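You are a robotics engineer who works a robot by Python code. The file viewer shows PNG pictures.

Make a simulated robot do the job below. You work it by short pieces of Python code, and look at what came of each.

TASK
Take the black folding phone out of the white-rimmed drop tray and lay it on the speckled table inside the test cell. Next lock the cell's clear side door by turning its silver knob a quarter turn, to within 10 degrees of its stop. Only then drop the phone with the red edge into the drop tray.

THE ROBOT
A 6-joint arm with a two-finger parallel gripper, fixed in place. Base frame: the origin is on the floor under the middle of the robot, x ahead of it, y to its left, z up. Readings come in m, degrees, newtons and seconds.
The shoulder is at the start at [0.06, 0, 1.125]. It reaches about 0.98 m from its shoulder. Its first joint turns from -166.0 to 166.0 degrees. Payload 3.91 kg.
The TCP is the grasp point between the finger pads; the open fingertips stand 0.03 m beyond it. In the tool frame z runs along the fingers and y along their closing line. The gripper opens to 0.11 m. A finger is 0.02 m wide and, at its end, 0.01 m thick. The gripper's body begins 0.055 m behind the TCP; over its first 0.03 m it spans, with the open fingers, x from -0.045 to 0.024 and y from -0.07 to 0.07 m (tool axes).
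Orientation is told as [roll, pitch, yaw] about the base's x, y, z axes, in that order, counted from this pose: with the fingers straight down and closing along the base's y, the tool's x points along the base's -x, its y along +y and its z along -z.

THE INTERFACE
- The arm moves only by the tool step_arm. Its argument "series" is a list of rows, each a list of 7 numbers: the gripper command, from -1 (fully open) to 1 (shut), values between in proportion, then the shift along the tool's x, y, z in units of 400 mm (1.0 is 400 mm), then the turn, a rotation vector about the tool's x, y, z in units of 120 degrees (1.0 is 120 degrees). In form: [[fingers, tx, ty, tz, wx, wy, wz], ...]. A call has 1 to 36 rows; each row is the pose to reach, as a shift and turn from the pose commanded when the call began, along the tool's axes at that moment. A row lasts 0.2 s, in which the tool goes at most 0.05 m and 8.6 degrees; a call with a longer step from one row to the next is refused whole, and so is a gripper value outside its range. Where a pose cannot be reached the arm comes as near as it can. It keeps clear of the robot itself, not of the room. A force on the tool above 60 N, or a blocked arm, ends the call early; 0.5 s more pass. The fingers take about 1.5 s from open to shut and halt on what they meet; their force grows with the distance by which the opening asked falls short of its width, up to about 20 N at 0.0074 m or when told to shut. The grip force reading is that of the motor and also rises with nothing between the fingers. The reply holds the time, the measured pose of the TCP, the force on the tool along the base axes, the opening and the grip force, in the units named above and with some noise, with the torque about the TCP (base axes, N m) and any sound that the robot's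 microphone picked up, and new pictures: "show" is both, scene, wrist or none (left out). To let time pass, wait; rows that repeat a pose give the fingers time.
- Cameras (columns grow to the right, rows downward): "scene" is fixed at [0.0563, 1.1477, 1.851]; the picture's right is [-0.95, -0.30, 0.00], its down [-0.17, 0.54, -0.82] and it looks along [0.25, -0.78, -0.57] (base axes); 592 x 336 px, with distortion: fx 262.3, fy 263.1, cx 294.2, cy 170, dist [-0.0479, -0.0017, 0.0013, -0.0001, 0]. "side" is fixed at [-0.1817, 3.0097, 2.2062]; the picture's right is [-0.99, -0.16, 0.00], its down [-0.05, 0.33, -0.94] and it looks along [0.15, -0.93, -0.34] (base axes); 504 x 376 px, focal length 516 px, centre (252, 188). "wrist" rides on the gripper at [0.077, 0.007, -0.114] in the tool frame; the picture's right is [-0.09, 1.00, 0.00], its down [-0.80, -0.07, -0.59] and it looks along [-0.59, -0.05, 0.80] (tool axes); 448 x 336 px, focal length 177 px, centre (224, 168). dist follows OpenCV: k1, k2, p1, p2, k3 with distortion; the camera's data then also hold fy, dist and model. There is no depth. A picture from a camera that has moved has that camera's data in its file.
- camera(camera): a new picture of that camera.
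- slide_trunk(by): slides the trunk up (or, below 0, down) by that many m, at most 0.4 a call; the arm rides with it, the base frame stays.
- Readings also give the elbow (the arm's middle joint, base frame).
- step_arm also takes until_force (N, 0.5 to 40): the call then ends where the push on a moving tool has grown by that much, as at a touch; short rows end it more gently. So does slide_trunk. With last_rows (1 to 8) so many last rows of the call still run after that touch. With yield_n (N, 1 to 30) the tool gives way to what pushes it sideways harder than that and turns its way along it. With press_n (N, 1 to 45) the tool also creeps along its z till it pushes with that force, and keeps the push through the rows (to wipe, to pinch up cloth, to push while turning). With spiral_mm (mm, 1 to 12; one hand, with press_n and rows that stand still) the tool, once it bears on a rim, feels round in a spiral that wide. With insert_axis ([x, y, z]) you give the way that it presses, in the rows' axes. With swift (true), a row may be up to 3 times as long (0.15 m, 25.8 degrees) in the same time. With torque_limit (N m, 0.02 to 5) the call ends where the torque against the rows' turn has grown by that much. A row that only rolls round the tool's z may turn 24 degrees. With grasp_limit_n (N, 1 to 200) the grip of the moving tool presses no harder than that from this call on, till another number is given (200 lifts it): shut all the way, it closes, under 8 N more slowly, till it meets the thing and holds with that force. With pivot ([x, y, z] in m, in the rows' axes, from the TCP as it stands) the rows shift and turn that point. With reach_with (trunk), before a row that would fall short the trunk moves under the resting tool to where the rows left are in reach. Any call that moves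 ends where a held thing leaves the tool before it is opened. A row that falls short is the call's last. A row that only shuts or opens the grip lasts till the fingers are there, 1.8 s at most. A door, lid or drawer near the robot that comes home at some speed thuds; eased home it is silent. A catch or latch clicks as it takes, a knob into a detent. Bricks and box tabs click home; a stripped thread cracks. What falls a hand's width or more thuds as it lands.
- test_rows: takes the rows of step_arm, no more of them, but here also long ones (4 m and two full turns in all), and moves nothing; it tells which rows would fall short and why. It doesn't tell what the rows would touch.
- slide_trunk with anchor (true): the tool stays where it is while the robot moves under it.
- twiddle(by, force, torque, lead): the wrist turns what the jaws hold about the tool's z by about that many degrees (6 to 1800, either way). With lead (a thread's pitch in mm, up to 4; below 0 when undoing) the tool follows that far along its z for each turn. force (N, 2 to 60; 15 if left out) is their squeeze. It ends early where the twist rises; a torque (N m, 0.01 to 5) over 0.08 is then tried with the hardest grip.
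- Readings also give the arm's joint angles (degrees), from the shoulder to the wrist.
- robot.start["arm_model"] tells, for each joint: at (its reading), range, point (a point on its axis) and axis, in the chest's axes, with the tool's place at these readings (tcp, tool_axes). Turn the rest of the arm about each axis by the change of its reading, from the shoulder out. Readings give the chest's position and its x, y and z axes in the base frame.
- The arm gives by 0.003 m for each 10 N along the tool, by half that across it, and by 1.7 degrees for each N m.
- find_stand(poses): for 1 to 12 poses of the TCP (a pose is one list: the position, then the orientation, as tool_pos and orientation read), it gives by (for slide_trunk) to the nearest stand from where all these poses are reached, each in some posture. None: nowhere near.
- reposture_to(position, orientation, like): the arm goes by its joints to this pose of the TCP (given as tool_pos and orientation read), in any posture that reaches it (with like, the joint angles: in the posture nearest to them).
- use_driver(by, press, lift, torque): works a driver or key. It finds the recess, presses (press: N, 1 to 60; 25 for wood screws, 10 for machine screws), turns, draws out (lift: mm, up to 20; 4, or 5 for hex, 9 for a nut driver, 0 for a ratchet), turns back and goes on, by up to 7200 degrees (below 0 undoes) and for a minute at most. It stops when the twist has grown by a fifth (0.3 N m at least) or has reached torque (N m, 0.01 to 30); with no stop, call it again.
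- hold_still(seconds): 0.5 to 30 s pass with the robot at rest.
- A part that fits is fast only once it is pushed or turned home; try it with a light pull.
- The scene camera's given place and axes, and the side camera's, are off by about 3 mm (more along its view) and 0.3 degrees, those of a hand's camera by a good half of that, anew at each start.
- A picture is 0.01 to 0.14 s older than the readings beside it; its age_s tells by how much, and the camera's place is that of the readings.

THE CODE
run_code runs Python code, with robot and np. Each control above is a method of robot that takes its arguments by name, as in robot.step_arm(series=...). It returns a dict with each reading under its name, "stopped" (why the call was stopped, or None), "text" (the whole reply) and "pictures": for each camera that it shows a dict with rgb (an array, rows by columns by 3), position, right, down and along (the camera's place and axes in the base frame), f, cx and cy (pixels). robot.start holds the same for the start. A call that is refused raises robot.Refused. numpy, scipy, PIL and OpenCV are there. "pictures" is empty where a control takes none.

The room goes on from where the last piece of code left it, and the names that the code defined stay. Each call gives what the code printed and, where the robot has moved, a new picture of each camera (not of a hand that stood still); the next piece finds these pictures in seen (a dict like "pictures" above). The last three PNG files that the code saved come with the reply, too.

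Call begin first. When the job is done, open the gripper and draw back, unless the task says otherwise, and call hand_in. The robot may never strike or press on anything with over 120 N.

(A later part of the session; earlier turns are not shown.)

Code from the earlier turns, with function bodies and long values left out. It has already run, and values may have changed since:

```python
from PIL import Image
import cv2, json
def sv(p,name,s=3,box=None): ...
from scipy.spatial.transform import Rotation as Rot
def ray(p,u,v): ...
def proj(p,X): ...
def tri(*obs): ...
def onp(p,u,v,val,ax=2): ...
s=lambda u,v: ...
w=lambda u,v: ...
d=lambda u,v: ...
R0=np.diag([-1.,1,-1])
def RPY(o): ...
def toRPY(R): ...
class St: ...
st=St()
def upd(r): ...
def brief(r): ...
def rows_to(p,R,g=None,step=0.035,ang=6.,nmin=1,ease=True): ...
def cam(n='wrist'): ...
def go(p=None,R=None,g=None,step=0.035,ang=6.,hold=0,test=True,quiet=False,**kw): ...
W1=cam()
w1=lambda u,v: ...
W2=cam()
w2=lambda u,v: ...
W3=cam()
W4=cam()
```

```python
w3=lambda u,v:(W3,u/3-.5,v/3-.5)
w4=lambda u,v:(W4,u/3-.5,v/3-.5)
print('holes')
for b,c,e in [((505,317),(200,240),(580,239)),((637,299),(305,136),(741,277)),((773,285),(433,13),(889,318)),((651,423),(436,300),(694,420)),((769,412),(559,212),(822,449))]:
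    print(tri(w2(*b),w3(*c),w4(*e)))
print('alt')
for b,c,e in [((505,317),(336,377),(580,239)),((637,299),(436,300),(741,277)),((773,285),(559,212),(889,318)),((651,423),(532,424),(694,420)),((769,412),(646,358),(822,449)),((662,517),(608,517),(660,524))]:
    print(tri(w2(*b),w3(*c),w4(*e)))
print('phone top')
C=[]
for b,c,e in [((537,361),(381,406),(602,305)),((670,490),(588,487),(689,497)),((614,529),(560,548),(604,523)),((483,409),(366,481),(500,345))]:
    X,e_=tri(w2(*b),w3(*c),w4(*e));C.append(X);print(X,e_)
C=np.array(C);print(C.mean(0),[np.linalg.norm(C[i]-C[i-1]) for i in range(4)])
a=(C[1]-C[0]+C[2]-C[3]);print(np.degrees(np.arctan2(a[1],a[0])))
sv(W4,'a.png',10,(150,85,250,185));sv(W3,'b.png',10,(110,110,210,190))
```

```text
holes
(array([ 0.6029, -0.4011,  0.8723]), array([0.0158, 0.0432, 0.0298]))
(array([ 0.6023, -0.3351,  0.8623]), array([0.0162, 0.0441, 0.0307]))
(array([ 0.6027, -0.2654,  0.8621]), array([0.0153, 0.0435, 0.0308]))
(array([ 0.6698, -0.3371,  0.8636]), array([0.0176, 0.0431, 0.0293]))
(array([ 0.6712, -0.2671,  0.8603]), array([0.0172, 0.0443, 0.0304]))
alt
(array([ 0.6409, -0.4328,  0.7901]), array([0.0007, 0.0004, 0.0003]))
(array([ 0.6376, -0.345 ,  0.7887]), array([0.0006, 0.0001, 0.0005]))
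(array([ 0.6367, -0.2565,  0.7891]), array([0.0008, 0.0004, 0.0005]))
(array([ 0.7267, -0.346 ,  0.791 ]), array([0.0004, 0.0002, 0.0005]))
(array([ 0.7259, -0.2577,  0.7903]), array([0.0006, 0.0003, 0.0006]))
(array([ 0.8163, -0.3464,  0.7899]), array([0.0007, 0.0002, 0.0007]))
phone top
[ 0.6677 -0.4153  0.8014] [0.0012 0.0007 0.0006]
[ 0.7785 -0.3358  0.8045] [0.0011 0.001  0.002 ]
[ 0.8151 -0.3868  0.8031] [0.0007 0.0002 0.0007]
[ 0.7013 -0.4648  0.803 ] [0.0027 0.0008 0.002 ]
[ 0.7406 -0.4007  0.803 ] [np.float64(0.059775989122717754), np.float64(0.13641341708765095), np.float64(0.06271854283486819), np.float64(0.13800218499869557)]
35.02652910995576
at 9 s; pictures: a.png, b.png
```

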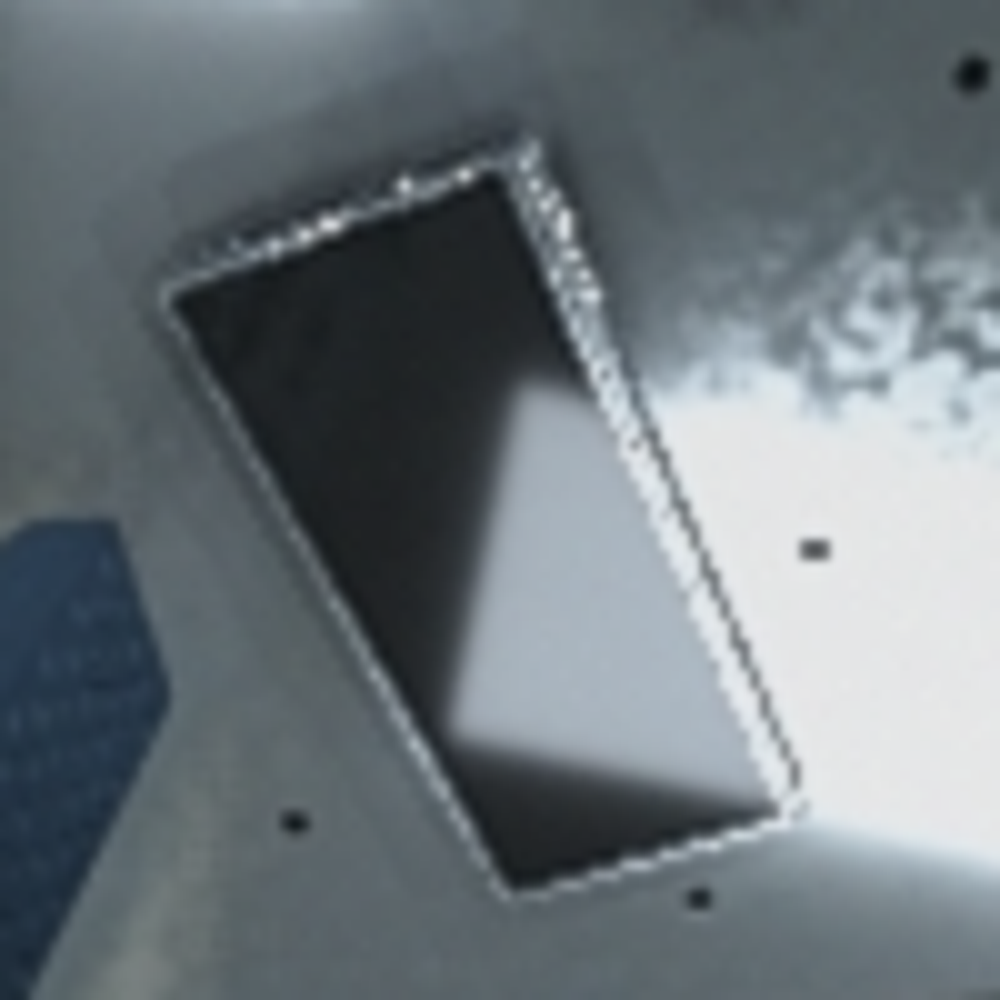

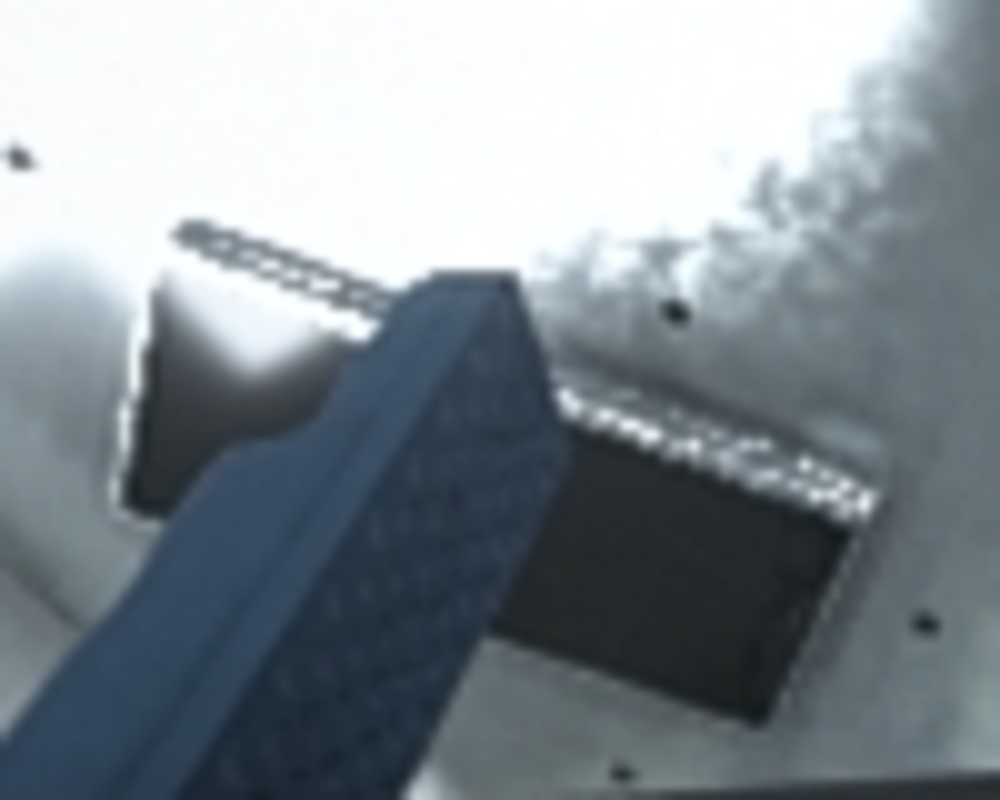

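```python
def line3(l1,l2):
    # each: (p,u,v),(p,u,v)
    ns=[];os=[]
    for a,b in (l1,l2):
        o,d1=ray(*a);_,d2=ray(*b);n=np.cross(d1,d2);ns.append(n/np.linalg.norm(n));os.append(o)
    out=[]
    for x in (0.5,0.8):
        A=np.array([ns[0],ns[1],[1,0,0]]);out.append(np.linalg.solve(A,[ns[0]@os[0],ns[1]@os[1],x]))
    return out
print('outer edge of frame',line3((w4(255,0),w4(338,535)),(w3(0,322),w3(305,562))))
for z in (0.79,0.83,0.85):
  print(z,[onp(*w4(*a),z) for a in [(255,0),(338,535),(375,20),(398,440),(428,20),(425,420)]])
print('near rim',tri(w(392,265),w1(293,105)),tri(w(645,265),w1(735,72)))
print('paper',tri(w(168,537),w1(90,543),w2(12,571)),tri(w(231,615),w1(172,629),w2(126,671)))
print('paper scene',tri(s(590,602),w(168,537),w1(90,543)),tri(s(590,648),w(231,615),w1(172,629)))
def grasp_R(yaw,tilt,side=0):
    # tilt: fingers lean toward +heading; side: fingers lean toward -y(tool)
    return Rot.from_euler('z',yaw,degrees=True).as_matrix()@Rot.from_euler('y',-tilt,degrees=True).as_matrix()@Rot.from_euler('x',-side,degrees=True).as_matrix()@R0
c=np.array([0.7406,-0.4007,0.79]);u=np.array([np.cos(np.radians(35)),np.sin(np.radians(35)),0])
for tilt,side,off in [(10,0,0),(15,0,0),(20,0,0),(25,0,0),(15,0,.01),(10,3,0.005),(15,3,0),(20,3,0),(10,5,0),(0,8,0)]:
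    R=grasp_R(35,tilt,side);tip=c-off*u+[0,0,0.005];p=tip-0.03*R[:,2];wr=p-0.205*R[:,2]
    print(tilt,side,off,p,'wrist',wr,np.hypot(wr[0]-.06,wr[1]).round(4),robot.find_stand(poses=[list(p)+list(toRPY(R))])['text'])
```

```text
outer edge of frame [array([ 0.5   , -0.5798,  0.7874]), array([ 0.8   , -0.5711,  0.8004])]
0.79 [array([ 0.5852, -0.578 ,  0.79  ]), array([ 0.8869, -0.5768,  0.79  ]), array([ 0.5788, -0.53  ,  0.79  ]), array([ 0.7903, -0.5297,  0.79  ]), array([ 0.573 , -0.5082,  0.79  ]), array([ 0.7705, -0.5124,  0.79  ])]
0.83 [array([ 0.5838, -0.5547,  0.83  ]), array([ 0.8459, -0.5537,  0.83  ]), array([ 0.5783, -0.513 ,  0.83  ]), array([ 0.762 , -0.5128,  0.83  ]), array([ 0.5733, -0.4942,  0.83  ]), array([ 0.7448, -0.4978,  0.83  ])]
0.85 [array([ 0.5832, -0.5431,  0.85  ]), array([ 0.8254, -0.5421,  0.85  ]), array([ 0.5781, -0.5046,  0.85  ]), array([ 0.7478, -0.5044,  0.85  ]), array([ 0.5734, -0.4871,  0.85  ]), array([ 0.732 , -0.4904,  0.85  ])]
near rim (array([ 0.4049, -0.5652,  0.7384]), array([0.0035, 0.0035])) (array([ 0.4215, -0.163 ,  0.8243]), array([0.0009, 0.0009]))
paper (array([ 1.2548, -1.9157,  0.2439]), array([0.0047, 0.0032, 0.0049])) (array([ 1.6368, -1.9323,  0.2374]), array([0.0053, 0.0128, 0.0086]))
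paper scene (array([ 1.0488, -1.4715,  0.5726]), array([0.056 , 0.0385, 0.035 ])) (array([ 0.9959, -1.0819,  0.787 ]), array([0.1073, 0.0841, 0.0403]))
10 0 0 [ 0.7363 -0.4037  0.8245] wrist [ 0.7072 -0.4241  1.0264] 0.7738 by: None
15 0 0 [ 0.7342 -0.4052  0.824 ] wrist [ 0.6908 -0.4356  1.022 ] 0.7666 by: None
20 0 0 [ 0.7322 -0.4066  0.8232] wrist [ 0.6748 -0.4468  1.0158] 0.76 by: None
25 0 0 [ 0.7302 -0.408   0.8222] wrist [ 0.6592 -0.4577  1.008 ] 0.754 by: None
15 0 0.01 [ 0.726  -0.4109  0.824 ] wrist [ 0.6826 -0.4413  1.022 ] 0.7631 by: None
10 3 0.005 [ 0.7313 -0.4053  0.8245] wrist [ 0.6961 -0.4169  1.0261] 0.7605 by: None
15 3 0 [ 0.7333 -0.4039  0.8239] wrist [ 0.6838 -0.4255  1.0217] 0.7551 by: None
20 3 0 [ 0.7313 -0.4053  0.8232] wrist [ 0.6678 -0.4367  1.0155] 0.7484 by: None
10 5 0 [ 0.7348 -0.4015  0.8244] wrist [ 0.6956 -0.4072  1.0255] 0.7548 by: None
0 8 0 [ 0.7382 -0.3973  0.8247] wrist [ 0.7218 -0.3739  1.0277] 0.7602 by: None
at 9 s; pictures: scene, wrist, side
```

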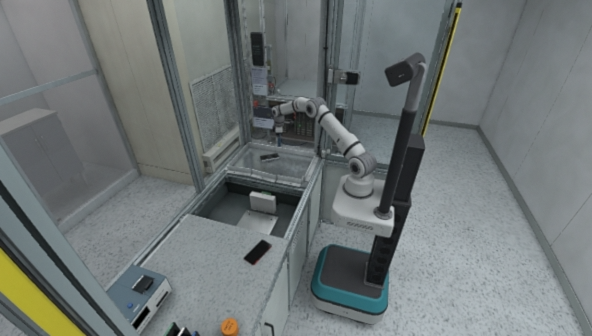

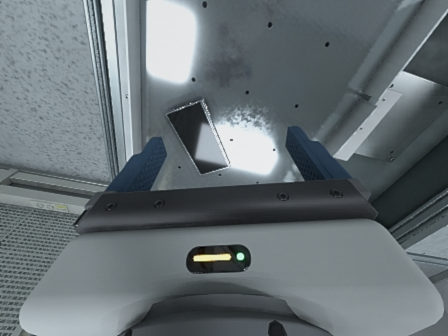

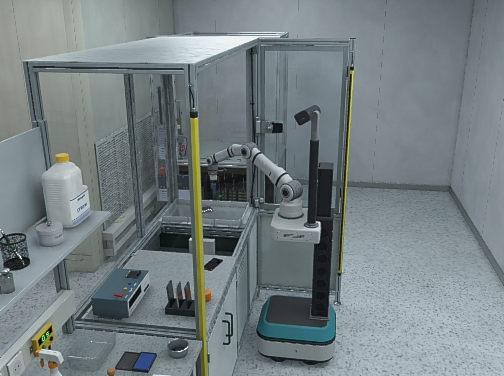

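```python
def tst(p,R):
    dp=st.R.T@(np.array(p,float)-st.p); rv=Rot.from_matrix(st.R.T@R).as_rotvec(degrees=True)
    return robot.test_rows(series=[[st.g]+list(dp/0.4)+list(rv/120)])['text']
dr=np.array([0.862,-0.507,0])
for r in (0.71,0.72,0.73,0.74,0.75,0.76,0.77):
    p=np.array([0.06,0,0.92])+r*dr
    print(r,tst(p,RPY([0,0,35])),'|',robot.find_stand(poses=[list(p-[0,0,0.1])+[0,0,35]])['text'])
```

```text
0.71 every row is in reach | by: -0.1
0.72 every row is in reach | by: -0.1
0.73 every row is in reach | by: -0.1
0.74 every row is in reach | by: None
0.75 every row is in reach | by: None
0.76 every row is in reach | by: None
0.77 every row is in reach | by: None
at 9 s; pictures: scene, wrist, side
```

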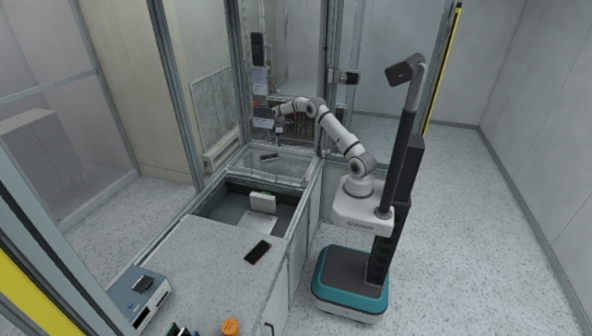

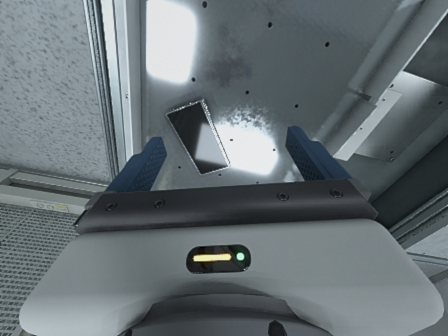

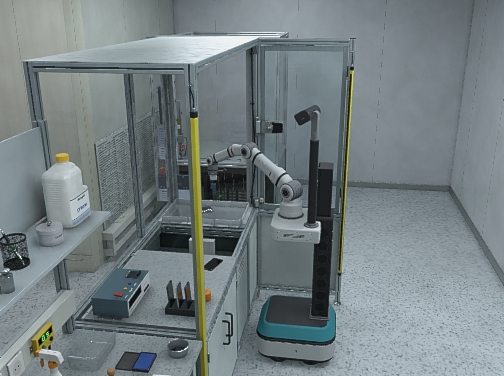

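```python
r=upd(robot.slide_trunk(by=-0.08,anchor=True));brief(r)
Rg=grasp_R(35,20,1)
tip=c+[0,0,0.005]; pg=tip-0.03*Rg[:,2]
print(pg,toRPY(Rg))
go(pg+[0,0,0.06],Rg,g=-0.7,step=0.02,ang=4,hold=2)
W5=cam()
def mark(p,pts,name,s=3,box=None):
    im=cv2.resize(p['rgb'],None,fx=s,fy=s,interpolation=cv2.INTER_CUBIC)
    for X in pts:
        q=(proj(p,X)+.5)*s; cv2.circle(im,(int(q[0]),int(q[1])),3,(255,0,0),-1)
    im=Image.fromarray(im)
    if box: im=im.crop([int(b*s) for b in box])
    im.save(name)
tips=lambda o:[st.p+st.R@np.array([x,y*o/2,0.03]) for x in(-.01,.01) for y in (-1,1)]
mark(W5,list(C)+tips(st.r['opening']),'a.png')
```

```text
t 10.8 pos [0.6509, -0.3803, 0.9798] ori [0.0, -0.5, 19.8] F [-0.4, -1.0, 0.6] T [-0.03, 0.0, -0.01] open 0.11 gf 0.0 
  q [32.9, 51.9, 0.0, 56.1, 0.4, 71.7, -52.9] elbow [0.3425, -0.1843, 1.2663] stop None
[ 0.7319 -0.4062  0.8232] [ -1. -20.  35.]
t 13.0 pos [0.7311, -0.4044, 0.883] ori [-1.3, -19.8, 35.1] F [0.4, -0.1, -0.3] T [-0.05, 0.01, 0.0] open 0.094 gf 0.0 
  q [35.8, 70.3, 0.0, 36.5, 19.8, 66.7, -77.6] elbow [0.3754, -0.2267, 1.1468] stop None
  > mean force: [0.12, 0.07, -0.11]
  > joints allow a turn about the tool's z of: [250.0, -90.0]
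at 13 s; pictures: scene, wrist, side, a.png
```

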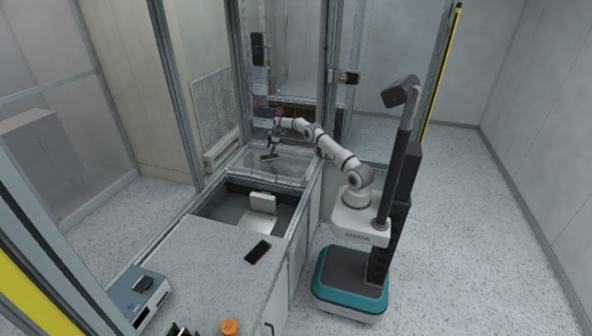

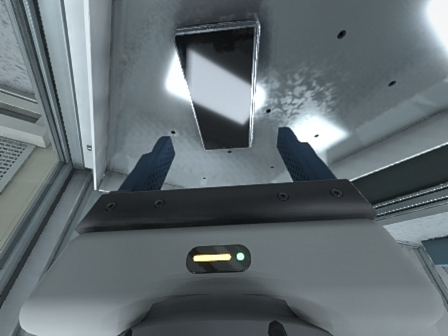

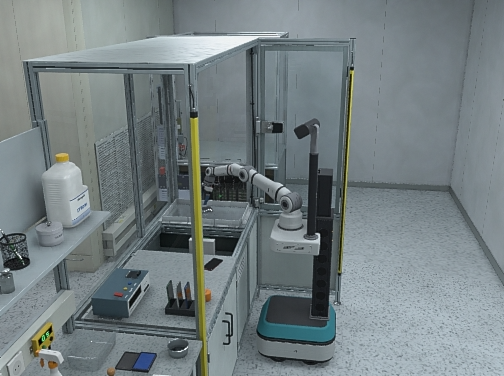

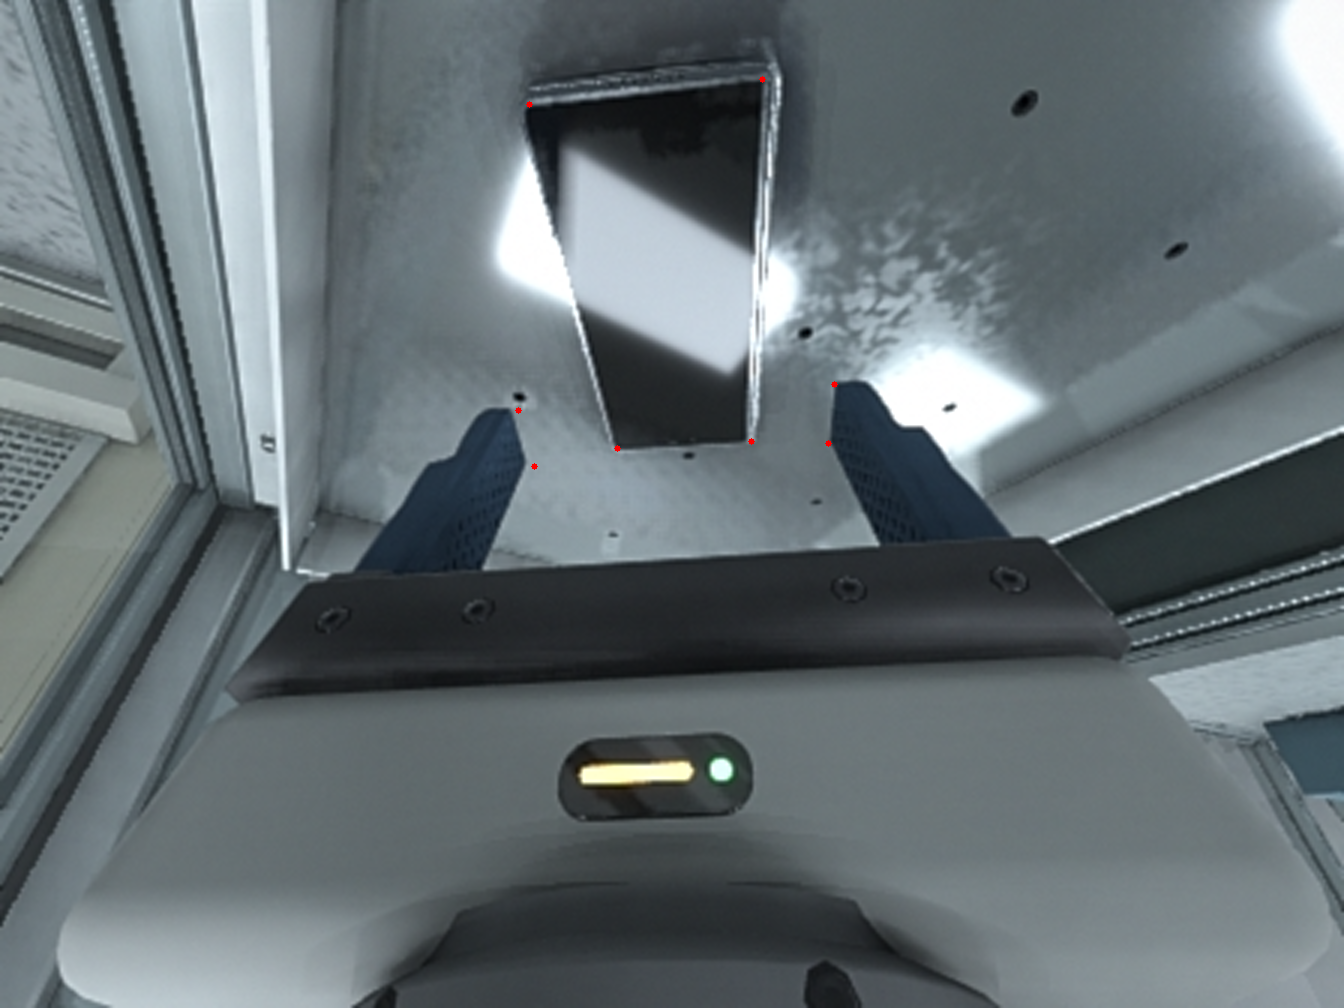

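```python
Rg=grasp_R(35,20,0.5)
go(pg+[0,0,0.012],Rg,step=0.015,until_force=4)
go(pg+[0,0,-0.005],Rg,step=0.002,until_force=3)
print(np.array(tips(0.094)))
W6=cam(); mark(W6,list(C)+tips(st.r['opening']),'a.png')
```

```text
t 15.4 pos [0.7319, -0.4088, 0.8349] ori [-0.1, -20.1, 35.1] F [0.2, 0.5, 0.1] T [0.02, -0.03, -0.02] open 0.094 gf 0.1 
  q [36.1, 76.1, 0.0, 32.0, 20.6, 66.6, -78.7] elbow [0.3818, -0.2335, 1.1071] stop None
  > joints allow a turn about the tool's z of: [250.0, -90.0]
t 18.0 pos [0.7328, -0.4061, 0.822] ori [-0.6, -19.8, 34.9] F [-0.3, 0.1, 0.4] T [0.02, 0.02, 0.01] open 0.094 gf 0.0 
  q [35.8, 76.2, 0.0, 33.8, 20.6, 64.2, -78.7] elbow [0.3814, -0.2323, 1.1054] stop stopped in row 10: the force on the tool changed by as much as was asked; the commanded pose now lies on the row's line, as far along as the tool got
  > joints allow a turn about the tool's z of: [250.0, -90.0]
  > stopped in row 10: the force on the tool changed by as much as was asked; the commanded pose now lies on the row's line, as far along as the tool got
[[ 0.7758 -0.4338  0.7976]
 [ 0.7223 -0.3565  0.7967]
 [ 0.7603 -0.4446  0.7909]
 [ 0.7068 -0.3673  0.7899]]
at 18 s; pictures: scene, wrist, side, a.png
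```

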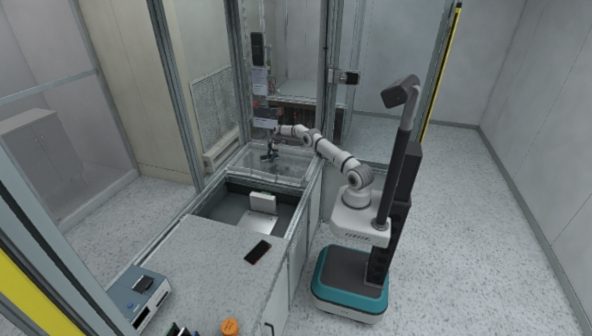

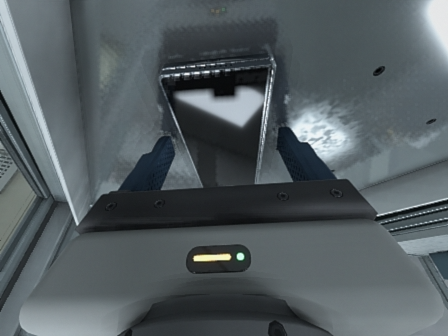

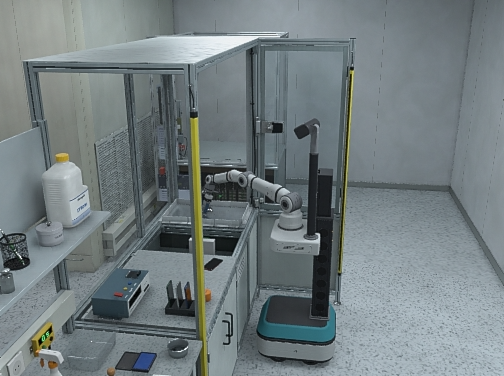

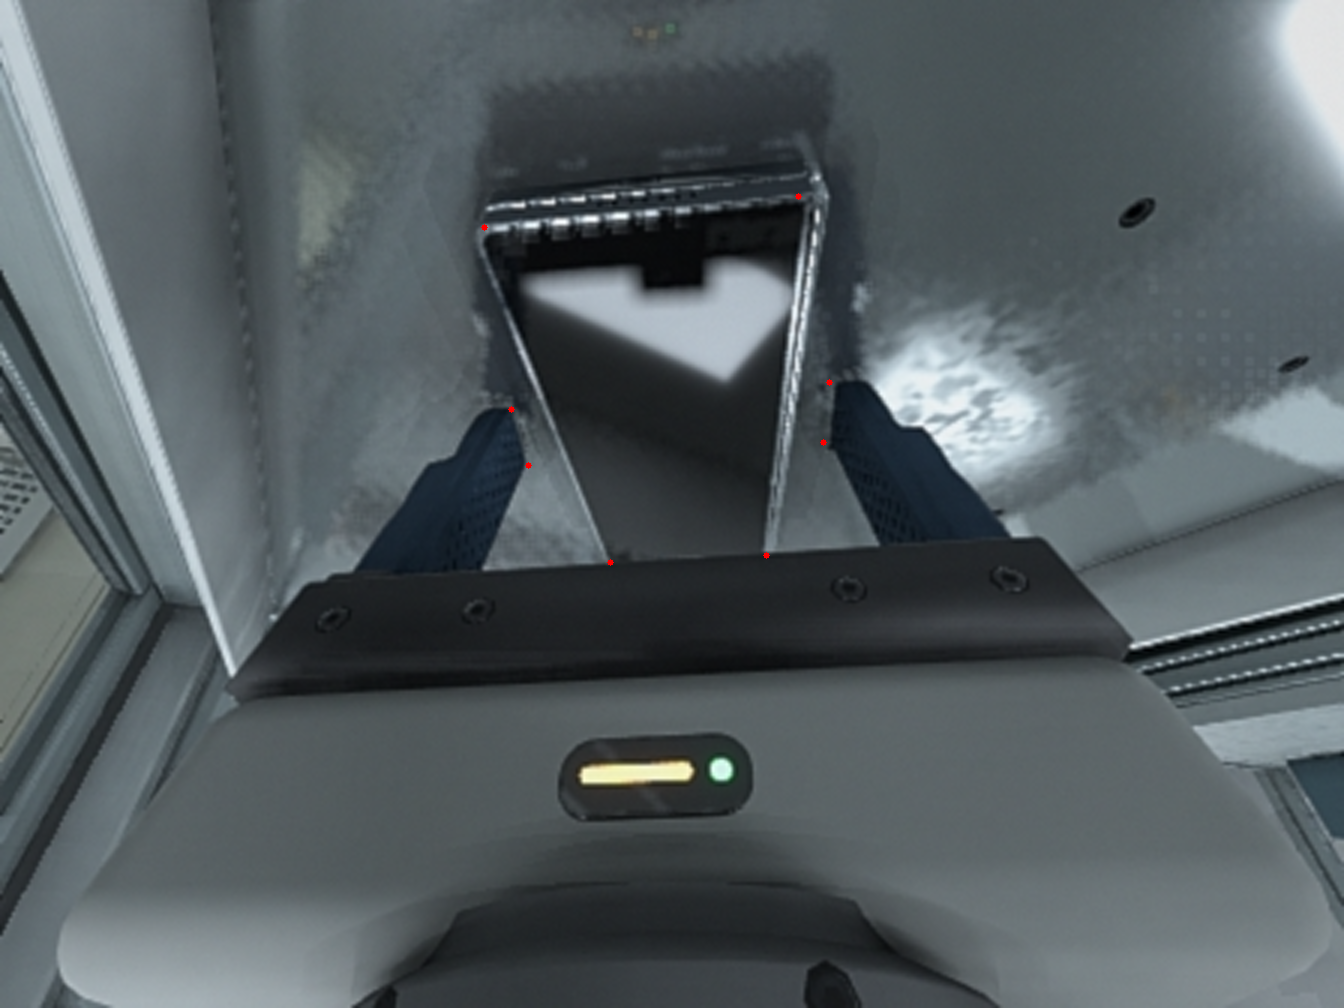

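```python
def grip(g,n=2,**kw):
    st.g=g; r=upd(robot.step_arm(series=[[g,0,0,0,0,0,0]]*n,**kw)); brief(r); return r
go(st.p+[0,0,0.0012],quiet=True)
grip(-0.35,2)
grip(1,3)
pgrasp=st.p.copy();Rgrasp=st.R.copy()
go(st.p+[0,0,0.03],step=0.006,hold=3)
W7=cam(); sv(W7,'a.png',3)
```

```text
t 19.4 pos [0.731, -0.4057, 0.8224] ori [-0.7, -19.8, 34.9] F [-0.1, 0.2, -0.7] T [0.01, 0.04, 0.04] open 0.0745 gf 0.1 
  q [35.9, 75.9, 0.0, 34.3, 20.6, 64.0, -78.8] elbow [0.3832, -0.2317, 1.1088] stop None
  > mean force: [-0.23, 0.22, -0.13]
  > joints allow a turn about the tool's z of: [250.0, -90.0]
t 20.6 pos [0.7312, -0.4058, 0.8221] ori [-0.6, -19.8, 34.9] F [-1.0, 0.0, 0.0] T [0.01, 0.11, -0.08] open 0.0678 gf 20.7 
  q [35.9, 76.1, 0.0, 33.9, 20.6, 64.2, -78.8] elbow [0.3829, -0.2317, 1.1075] stop None
  > mean force: [-0.4, 0.12, 0.29]
  > joints allow a turn about the tool's z of: [250.0, -90.0]
t 22.7 pos [0.7329, -0.4051, 0.852] ori [-0.5, -19.7, 34.9] F [-0.1, -0.4, -2.4] T [-0.03, 0.05, -0.01] open 0.0678 gf 20.0 
  q [35.8, 73.5, 0.0, 34.7, 20.2, 65.9, -78.0] elbow [0.3798, -0.2339, 1.1217] stop None
  > mean force: [0.09, 0.19, -2.24]
  > joints allow a turn about the tool's z of: [250.0, -90.0]
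at 23 s; pictures: scene, wrist, side, a.png
```

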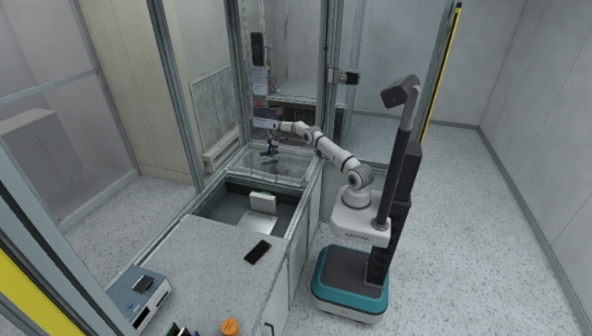

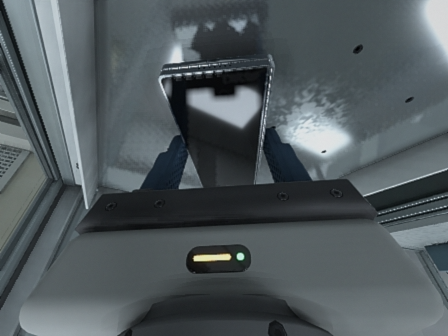

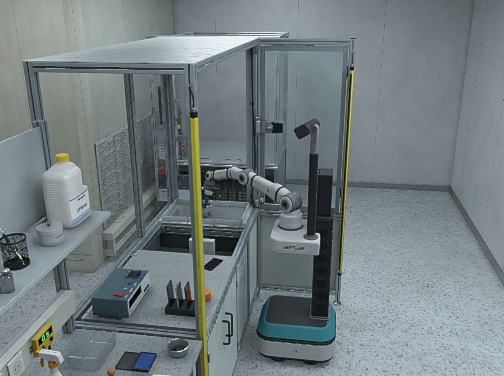

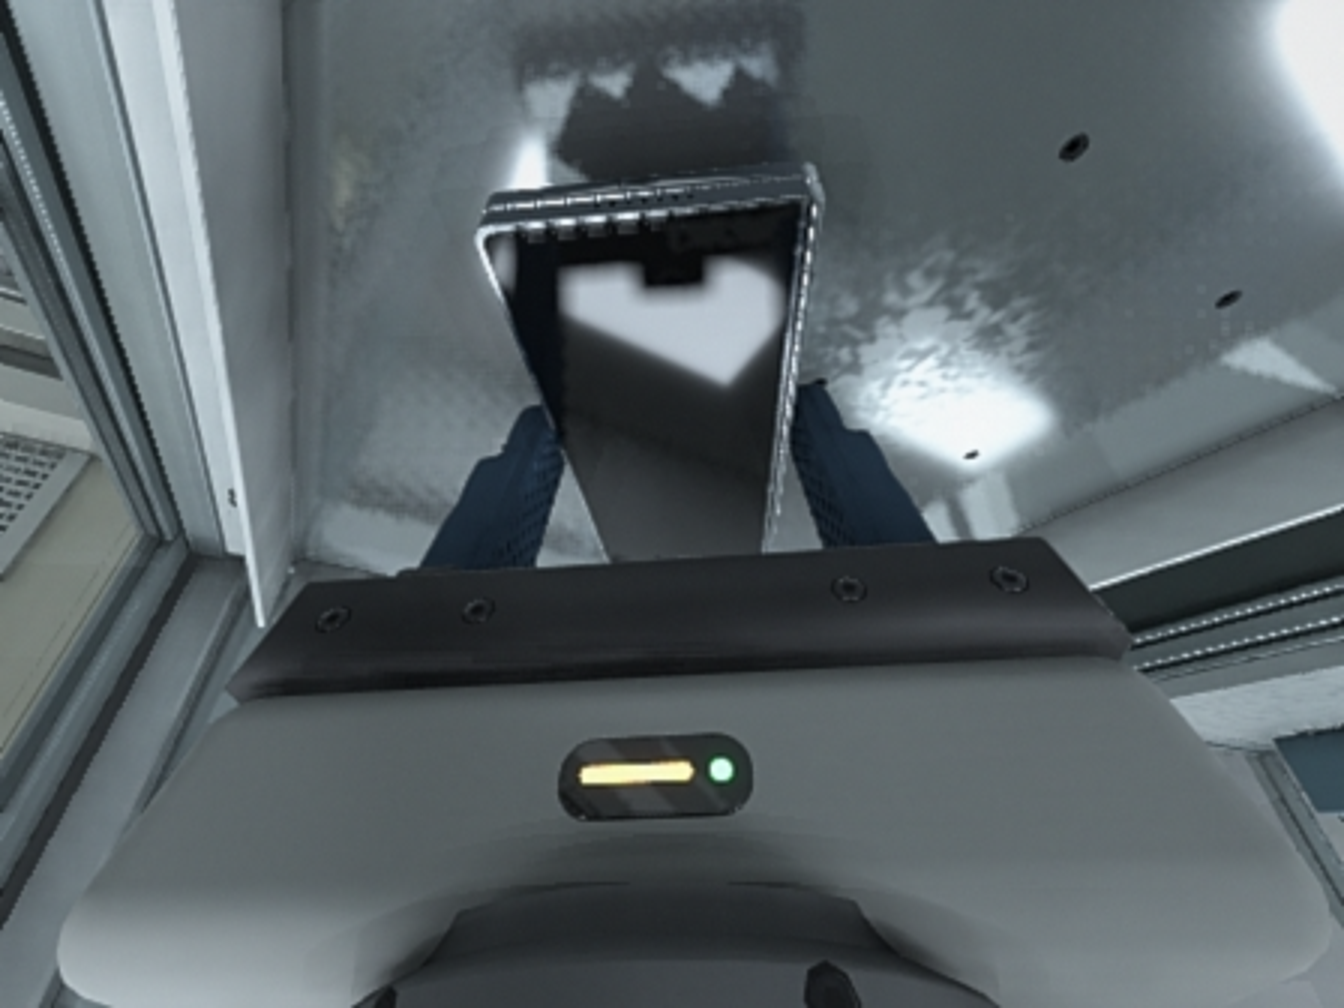

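```python
go([0.70,-0.375,0.97],step=0.015)
go([0.62,0.0,0.98],step=0.025)
go([0.62,0.36,0.98],Rot.from_euler('z',15,degrees=True).as_matrix()@Rgrasp,step=0.025,hold=2)
W8=cam(); sv(W8,'a.png',3); sv(cam('scene'),'b.png',5,(100,130,340,336))
```

```text
t 25.2 pos [0.6983, -0.3755, 0.9705] ori [-0.5, -19.7, 34.9] F [0.3, 0.3, -2.0] T [-0.04, 0.02, 0.03] open 0.0678 gf 20.3 
  q [35.4, 55.1, 0.0, 53.3, 20.2, 65.5, -77.7] elbow [0.3443, -0.203, 1.2454] stop None
  > joints allow a turn about the tool's z of: [250.0, -90.0]
t 28.9 pos [0.6207, -0.0002, 0.981] ori [-0.6, -19.7, 34.9] F [0.4, 0.1, -0.8] T [-0.04, 0.04, -0.01] open 0.0678 gf 20.3 
  q [4.4, 25.1, 0.0, 107.0, 21.6, 33.9, -55.7] elbow [0.262, -0.0165, 1.3939] stop None
  > joints allow a turn about the tool's z of: [230.0, -110.0]
t 32.7 pos [0.6199, 0.3596, 0.9809] ori [-0.5, -19.7, 49.9] F [-0.9, 0.0, -2.8] T [-0.04, 0.01, 0.03] open 0.0678 gf 20.4 
  q [-31.0, 36.6, 0.0, 86.8, 9.4, 38.0, -25.3] elbow [0.2887, 0.1402, 1.346] stop None
  > mean force: [0.2, 0.41, -2.42]
  > joints allow a turn about the tool's z of: [190.0, -140.0]
at 33 s; pictures: scene, wrist, side, a.png, b.png
```

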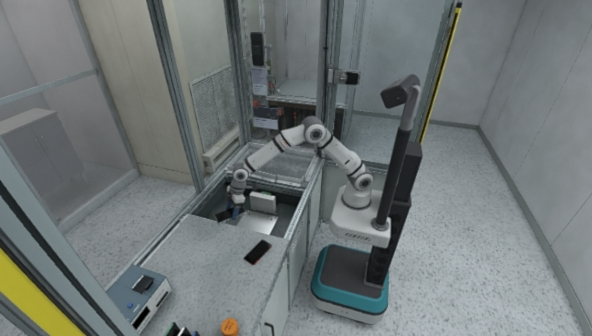

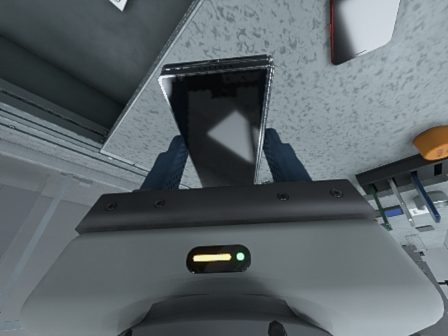

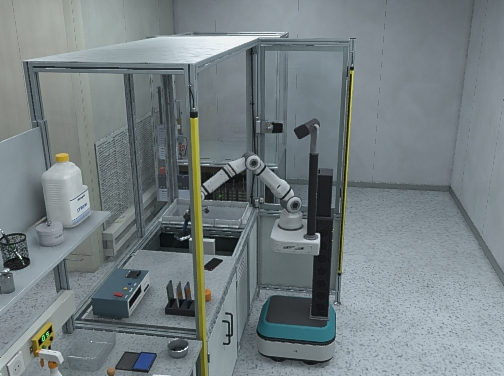

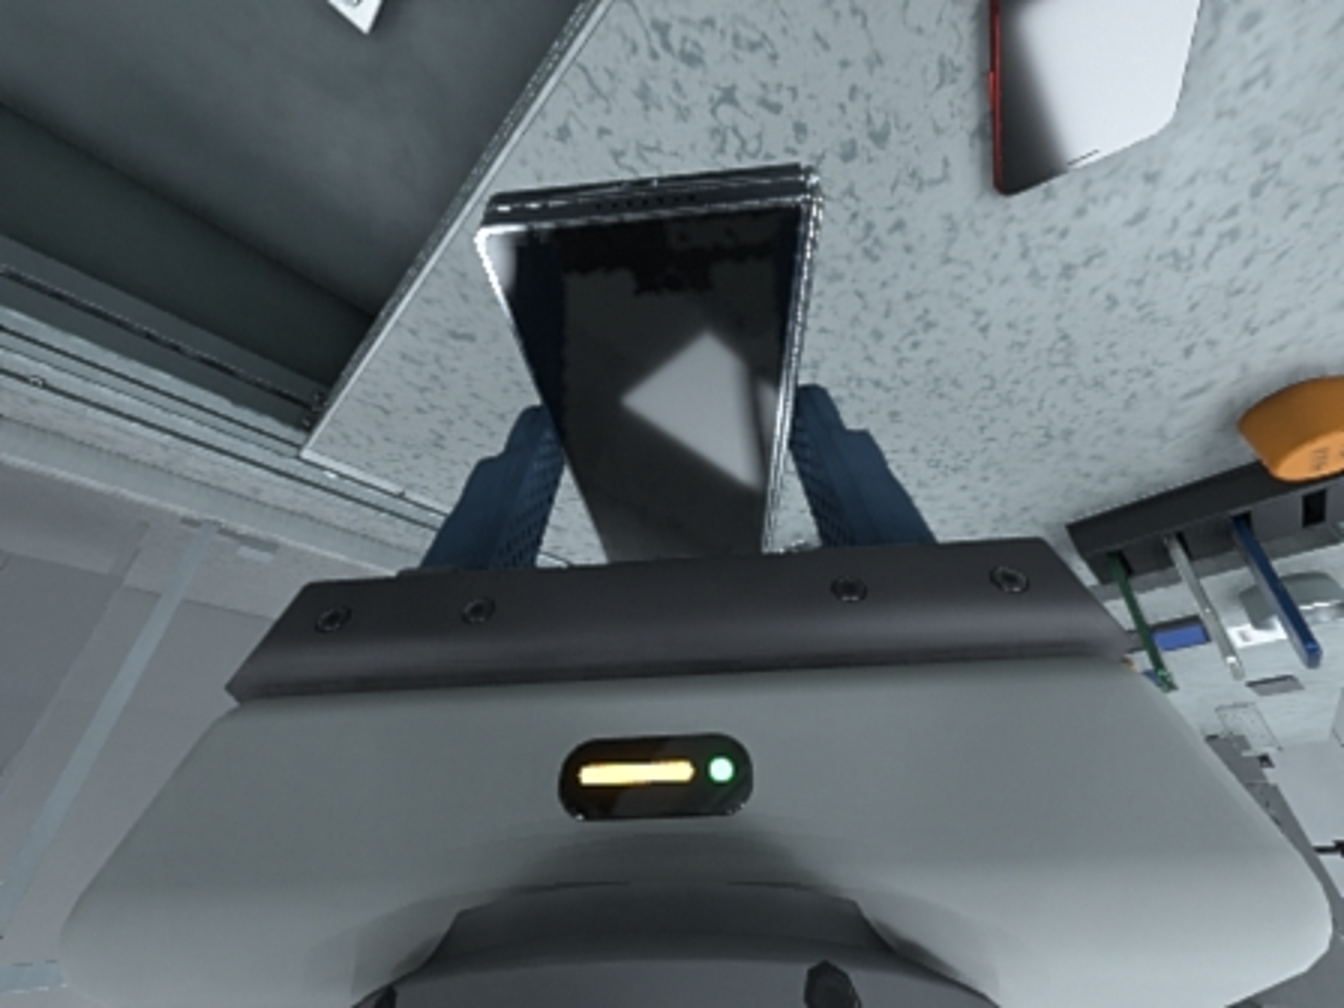

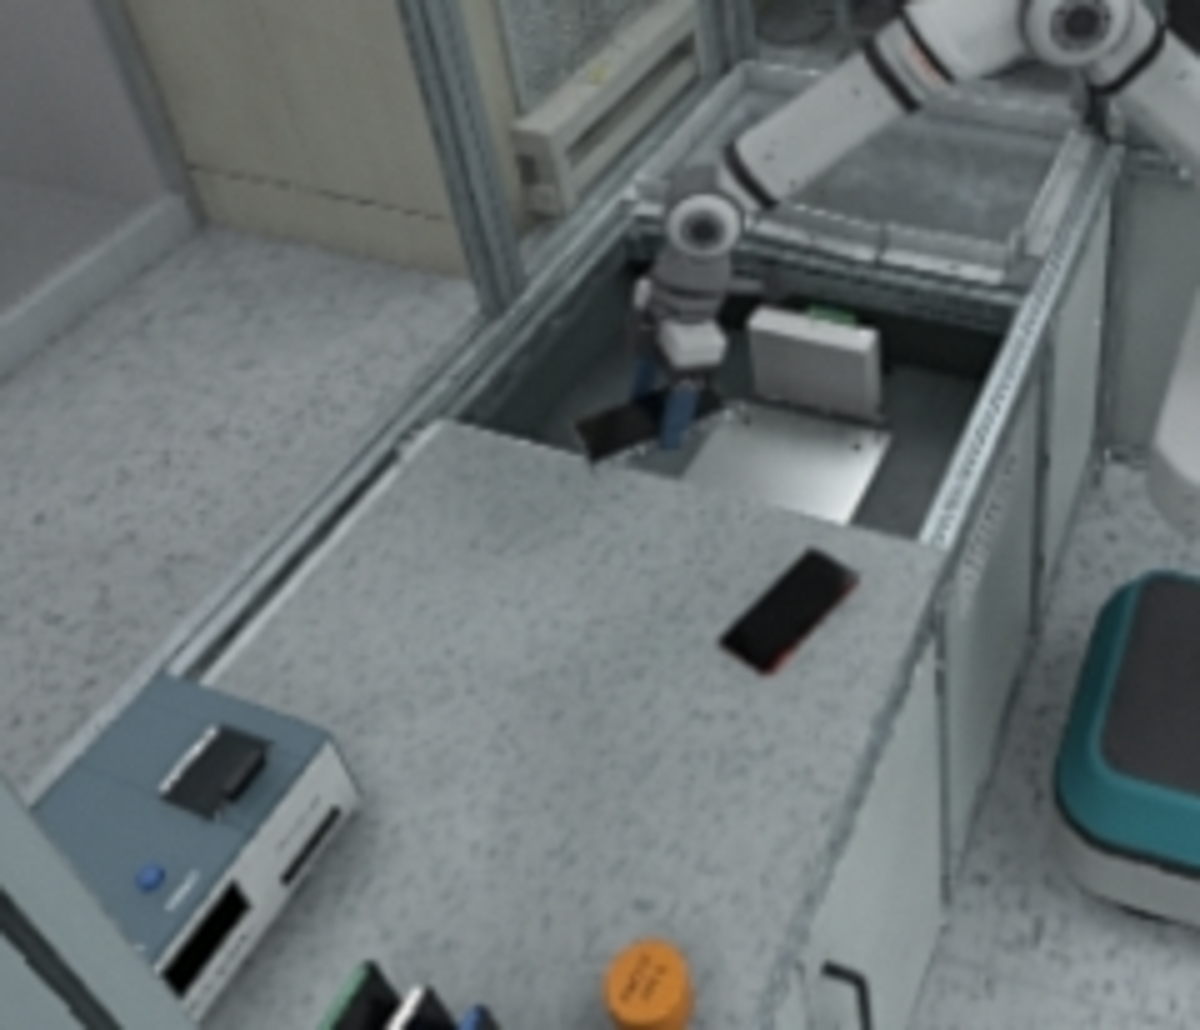

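```python
Rp=Rot.from_euler('z',15,degrees=True).as_matrix()@Rgrasp
go([0.655,0.46,0.93],Rp,step=0.02)
W9=cam()
go([0.655,0.46,0.85],Rp,step=0.015,until_force=4)
go([0.655,0.46,0.815],Rp,step=0.002,until_force=3)
r=upd(robot.hold_still(seconds=0.6));brief(r)
sv(cam(),'a.png',3)
```

```text
t 35.2 pos [0.6543, 0.462, 0.9319] ori [-0.8, -20.1, 49.9] F [0.2, -0.7, -2.8] T [-0.03, 0.02, 0.01] open 0.0678 gf 19.9 
  q [-36.8, 52.0, 0.0, 65.8, 5.4, 42.6, -16.3] elbow [0.3308, 0.2018, 1.264] stop None
  > joints allow a turn about the tool's z of: [190.0, -150.0]
t 38.9 pos [0.6538, 0.4577, 0.8478] ori [-0.8, -20.1, 49.9] F [0.5, 0.1, -2.0] T [0.01, 0.01, 0.02] open 0.0678 gf 20.1 
  q [-36.7, 58.0, 0.0, 67.9, 6.6, 34.6, -17.9] elbow [0.3473, 0.2147, 1.2264] stop None
  > joints allow a turn about the tool's z of: [190.0, -150.0]
t 41.8 pos [0.6563, 0.4598, 0.8323] ori [-0.4, -19.5, 50.0] F [-1.1, 0.2, -1.3] T [0.02, -0.03, 0.01] open 0.0678 gf 20.3 
  q [-36.6, 59.8, 0.0, 66.7, 6.9, 34.4, -18.2] elbow [0.3521, 0.2194, 1.2173] stop stopped in row 12: the force on the tool changed by as much as was asked; the commanded pose now lies on the row's line, as far along as the tool got
  > joints allow a turn about the tool's z of: [190.0, -150.0]
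  > stopped in row 12: the force on the tool changed by as much as was asked; the commanded pose now lies on the row's line, as far along as the tool got
t 42.4 pos [0.6563, 0.4598, 0.8323] ori [-0.4, -19.5, 50.0] F [-0.3, 0.4, -1.5] T [0.03, -0.02, 0.04] open 0.0678 gf 19.7 
  q [-36.6, 59.8, 0.0, 66.7, 6.9, 34.5, -18.2] elbow [0.3521, 0.2194, 1.2173] stop None
  > mean force: [-0.49, -0.25, -1.25]
at 42 s; pictures: scene, wrist, side, a.png
```

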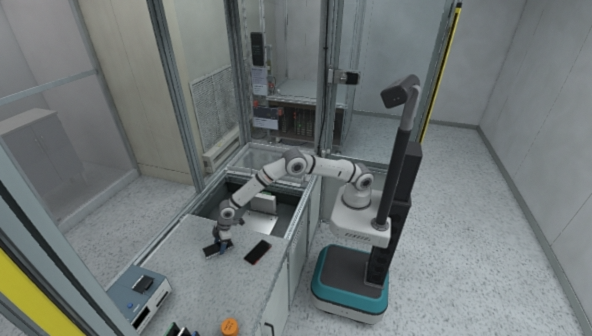

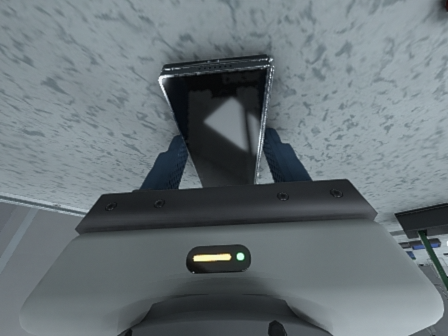

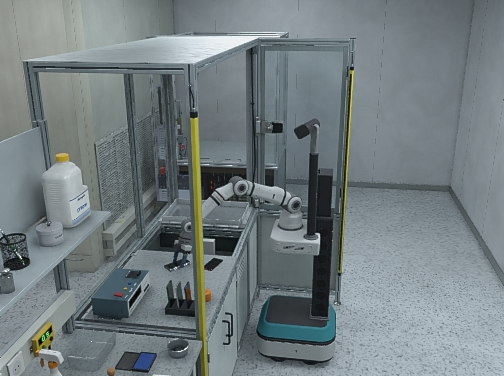

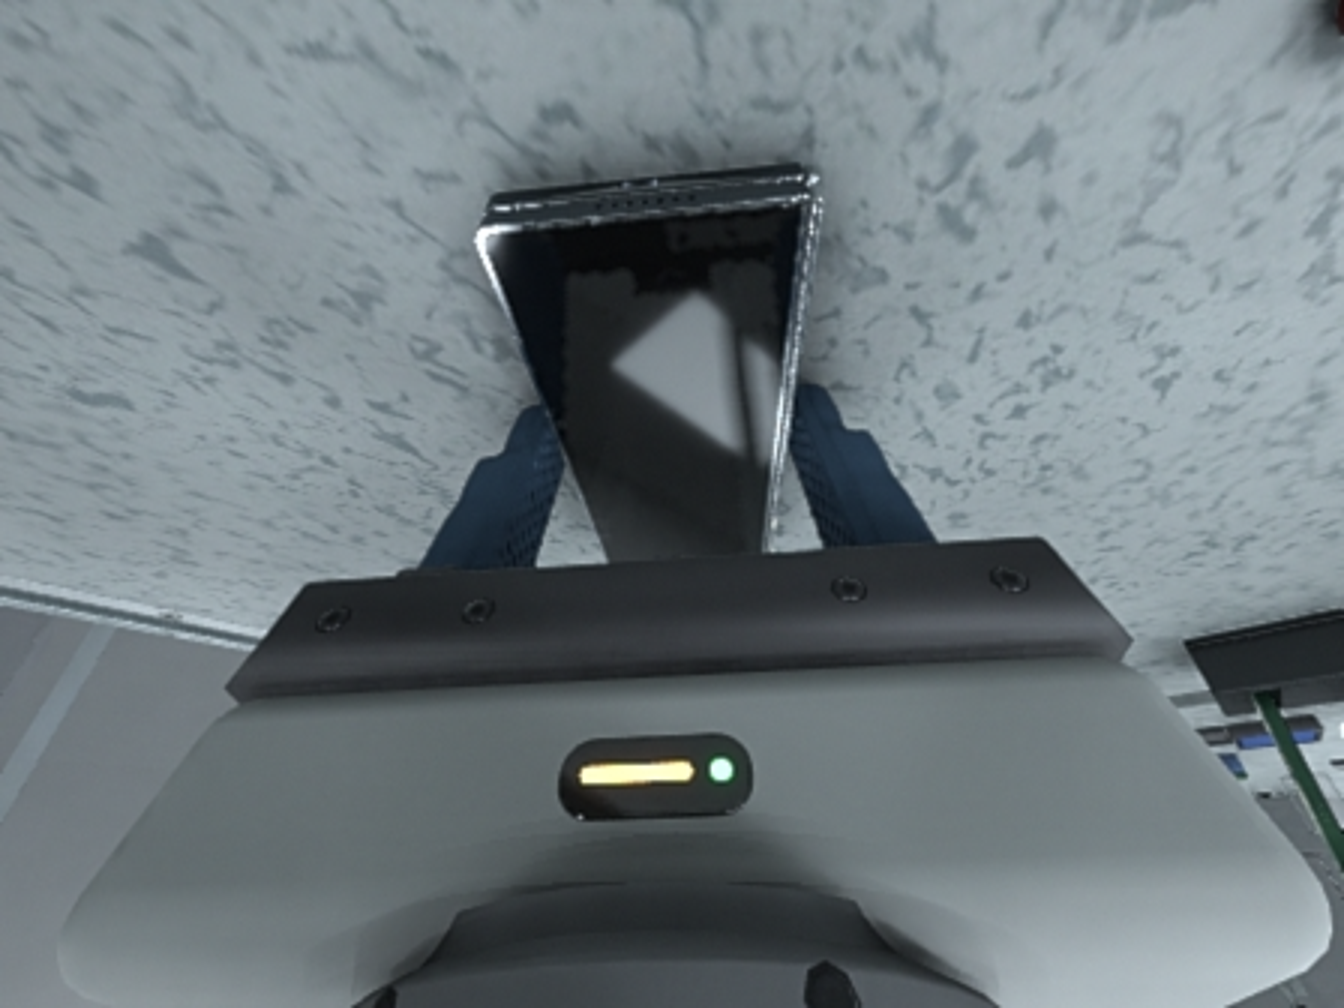

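```python
grip(-0.4,2)
grip(-0.7,2)
go(st.p+[0,0,0.03],step=0.008,quiet=True)
go([0.60,0.42,0.97],grasp_R(60,5),step=0.025,hold=1)
W10=cam(); sv(W10,'a.png',3)
go([0.46,0.41,0.93],grasp_R(73,0),step=0.025,hold=1)
W11=cam(); sv(W11,'b.png',3)
```

```text
t 43.1 pos [0.655, 0.4598, 0.8326] ori [-0.4, -19.5, 50.0] F [0.3, -0.5, -0.5] T [-0.01, 0.02, -0.04] open 0.0764 gf 0.1 
  q [-36.6, 59.7, 0.0, 66.9, 6.9, 34.3, -18.2] elbow [0.3521, 0.2194, 1.2173] stop None
  > mean force: [0.07, 0.06, -0.72]
  > joints allow a turn about the tool's z of: [190.0, -150.0]
t 44.1 pos [0.6552, 0.4599, 0.8322] ori [-0.4, -19.5, 50.0] F [0.7, 0.6, -0.4] T [0.01, 0.05, -0.03] open 0.0938 gf 0.1 
  q [-36.6, 59.8, 0.0, 66.8, 6.9, 34.4, -18.2] elbow [0.3521, 0.2194, 1.2173] stop None
  > mean force: [0.02, 0.1, 0.13]
  > joints allow a turn about the tool's z of: [190.0, -150.0]
t 47.8 pos [0.6011, 0.4198, 0.9698] ori [0.1, -5.2, 59.9] F [0.0, 1.3, 0.2] T [0.0, 0.0, 0.02] open 0.0938 gf 0.1 
  q [-37.1, 46.6, 0.0, 68.3, 2.4, 60.4, -23.9] elbow [0.3116, 0.1897, 1.2943] stop None
  > joints allow a turn about the tool's z of: [190.0, -140.0]
t 49.8 pos [0.4597, 0.4097, 0.929] ori [-0.4, 0.1, 73.0] F [0.4, 0.4, -0.4] T [-0.01, -0.03, 0.02] open 0.0938 gf 0.0 
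  q [-45.7, 36.3, 0.0, 94.5, -0.4, 49.2, -27.1] elbow [0.2444, 0.1907, 1.347] stop None
  > joints allow a turn about the tool's z of: [200.0, -140.0]
at 50 s; pictures: scene, wrist, side, a.png, b.png
```

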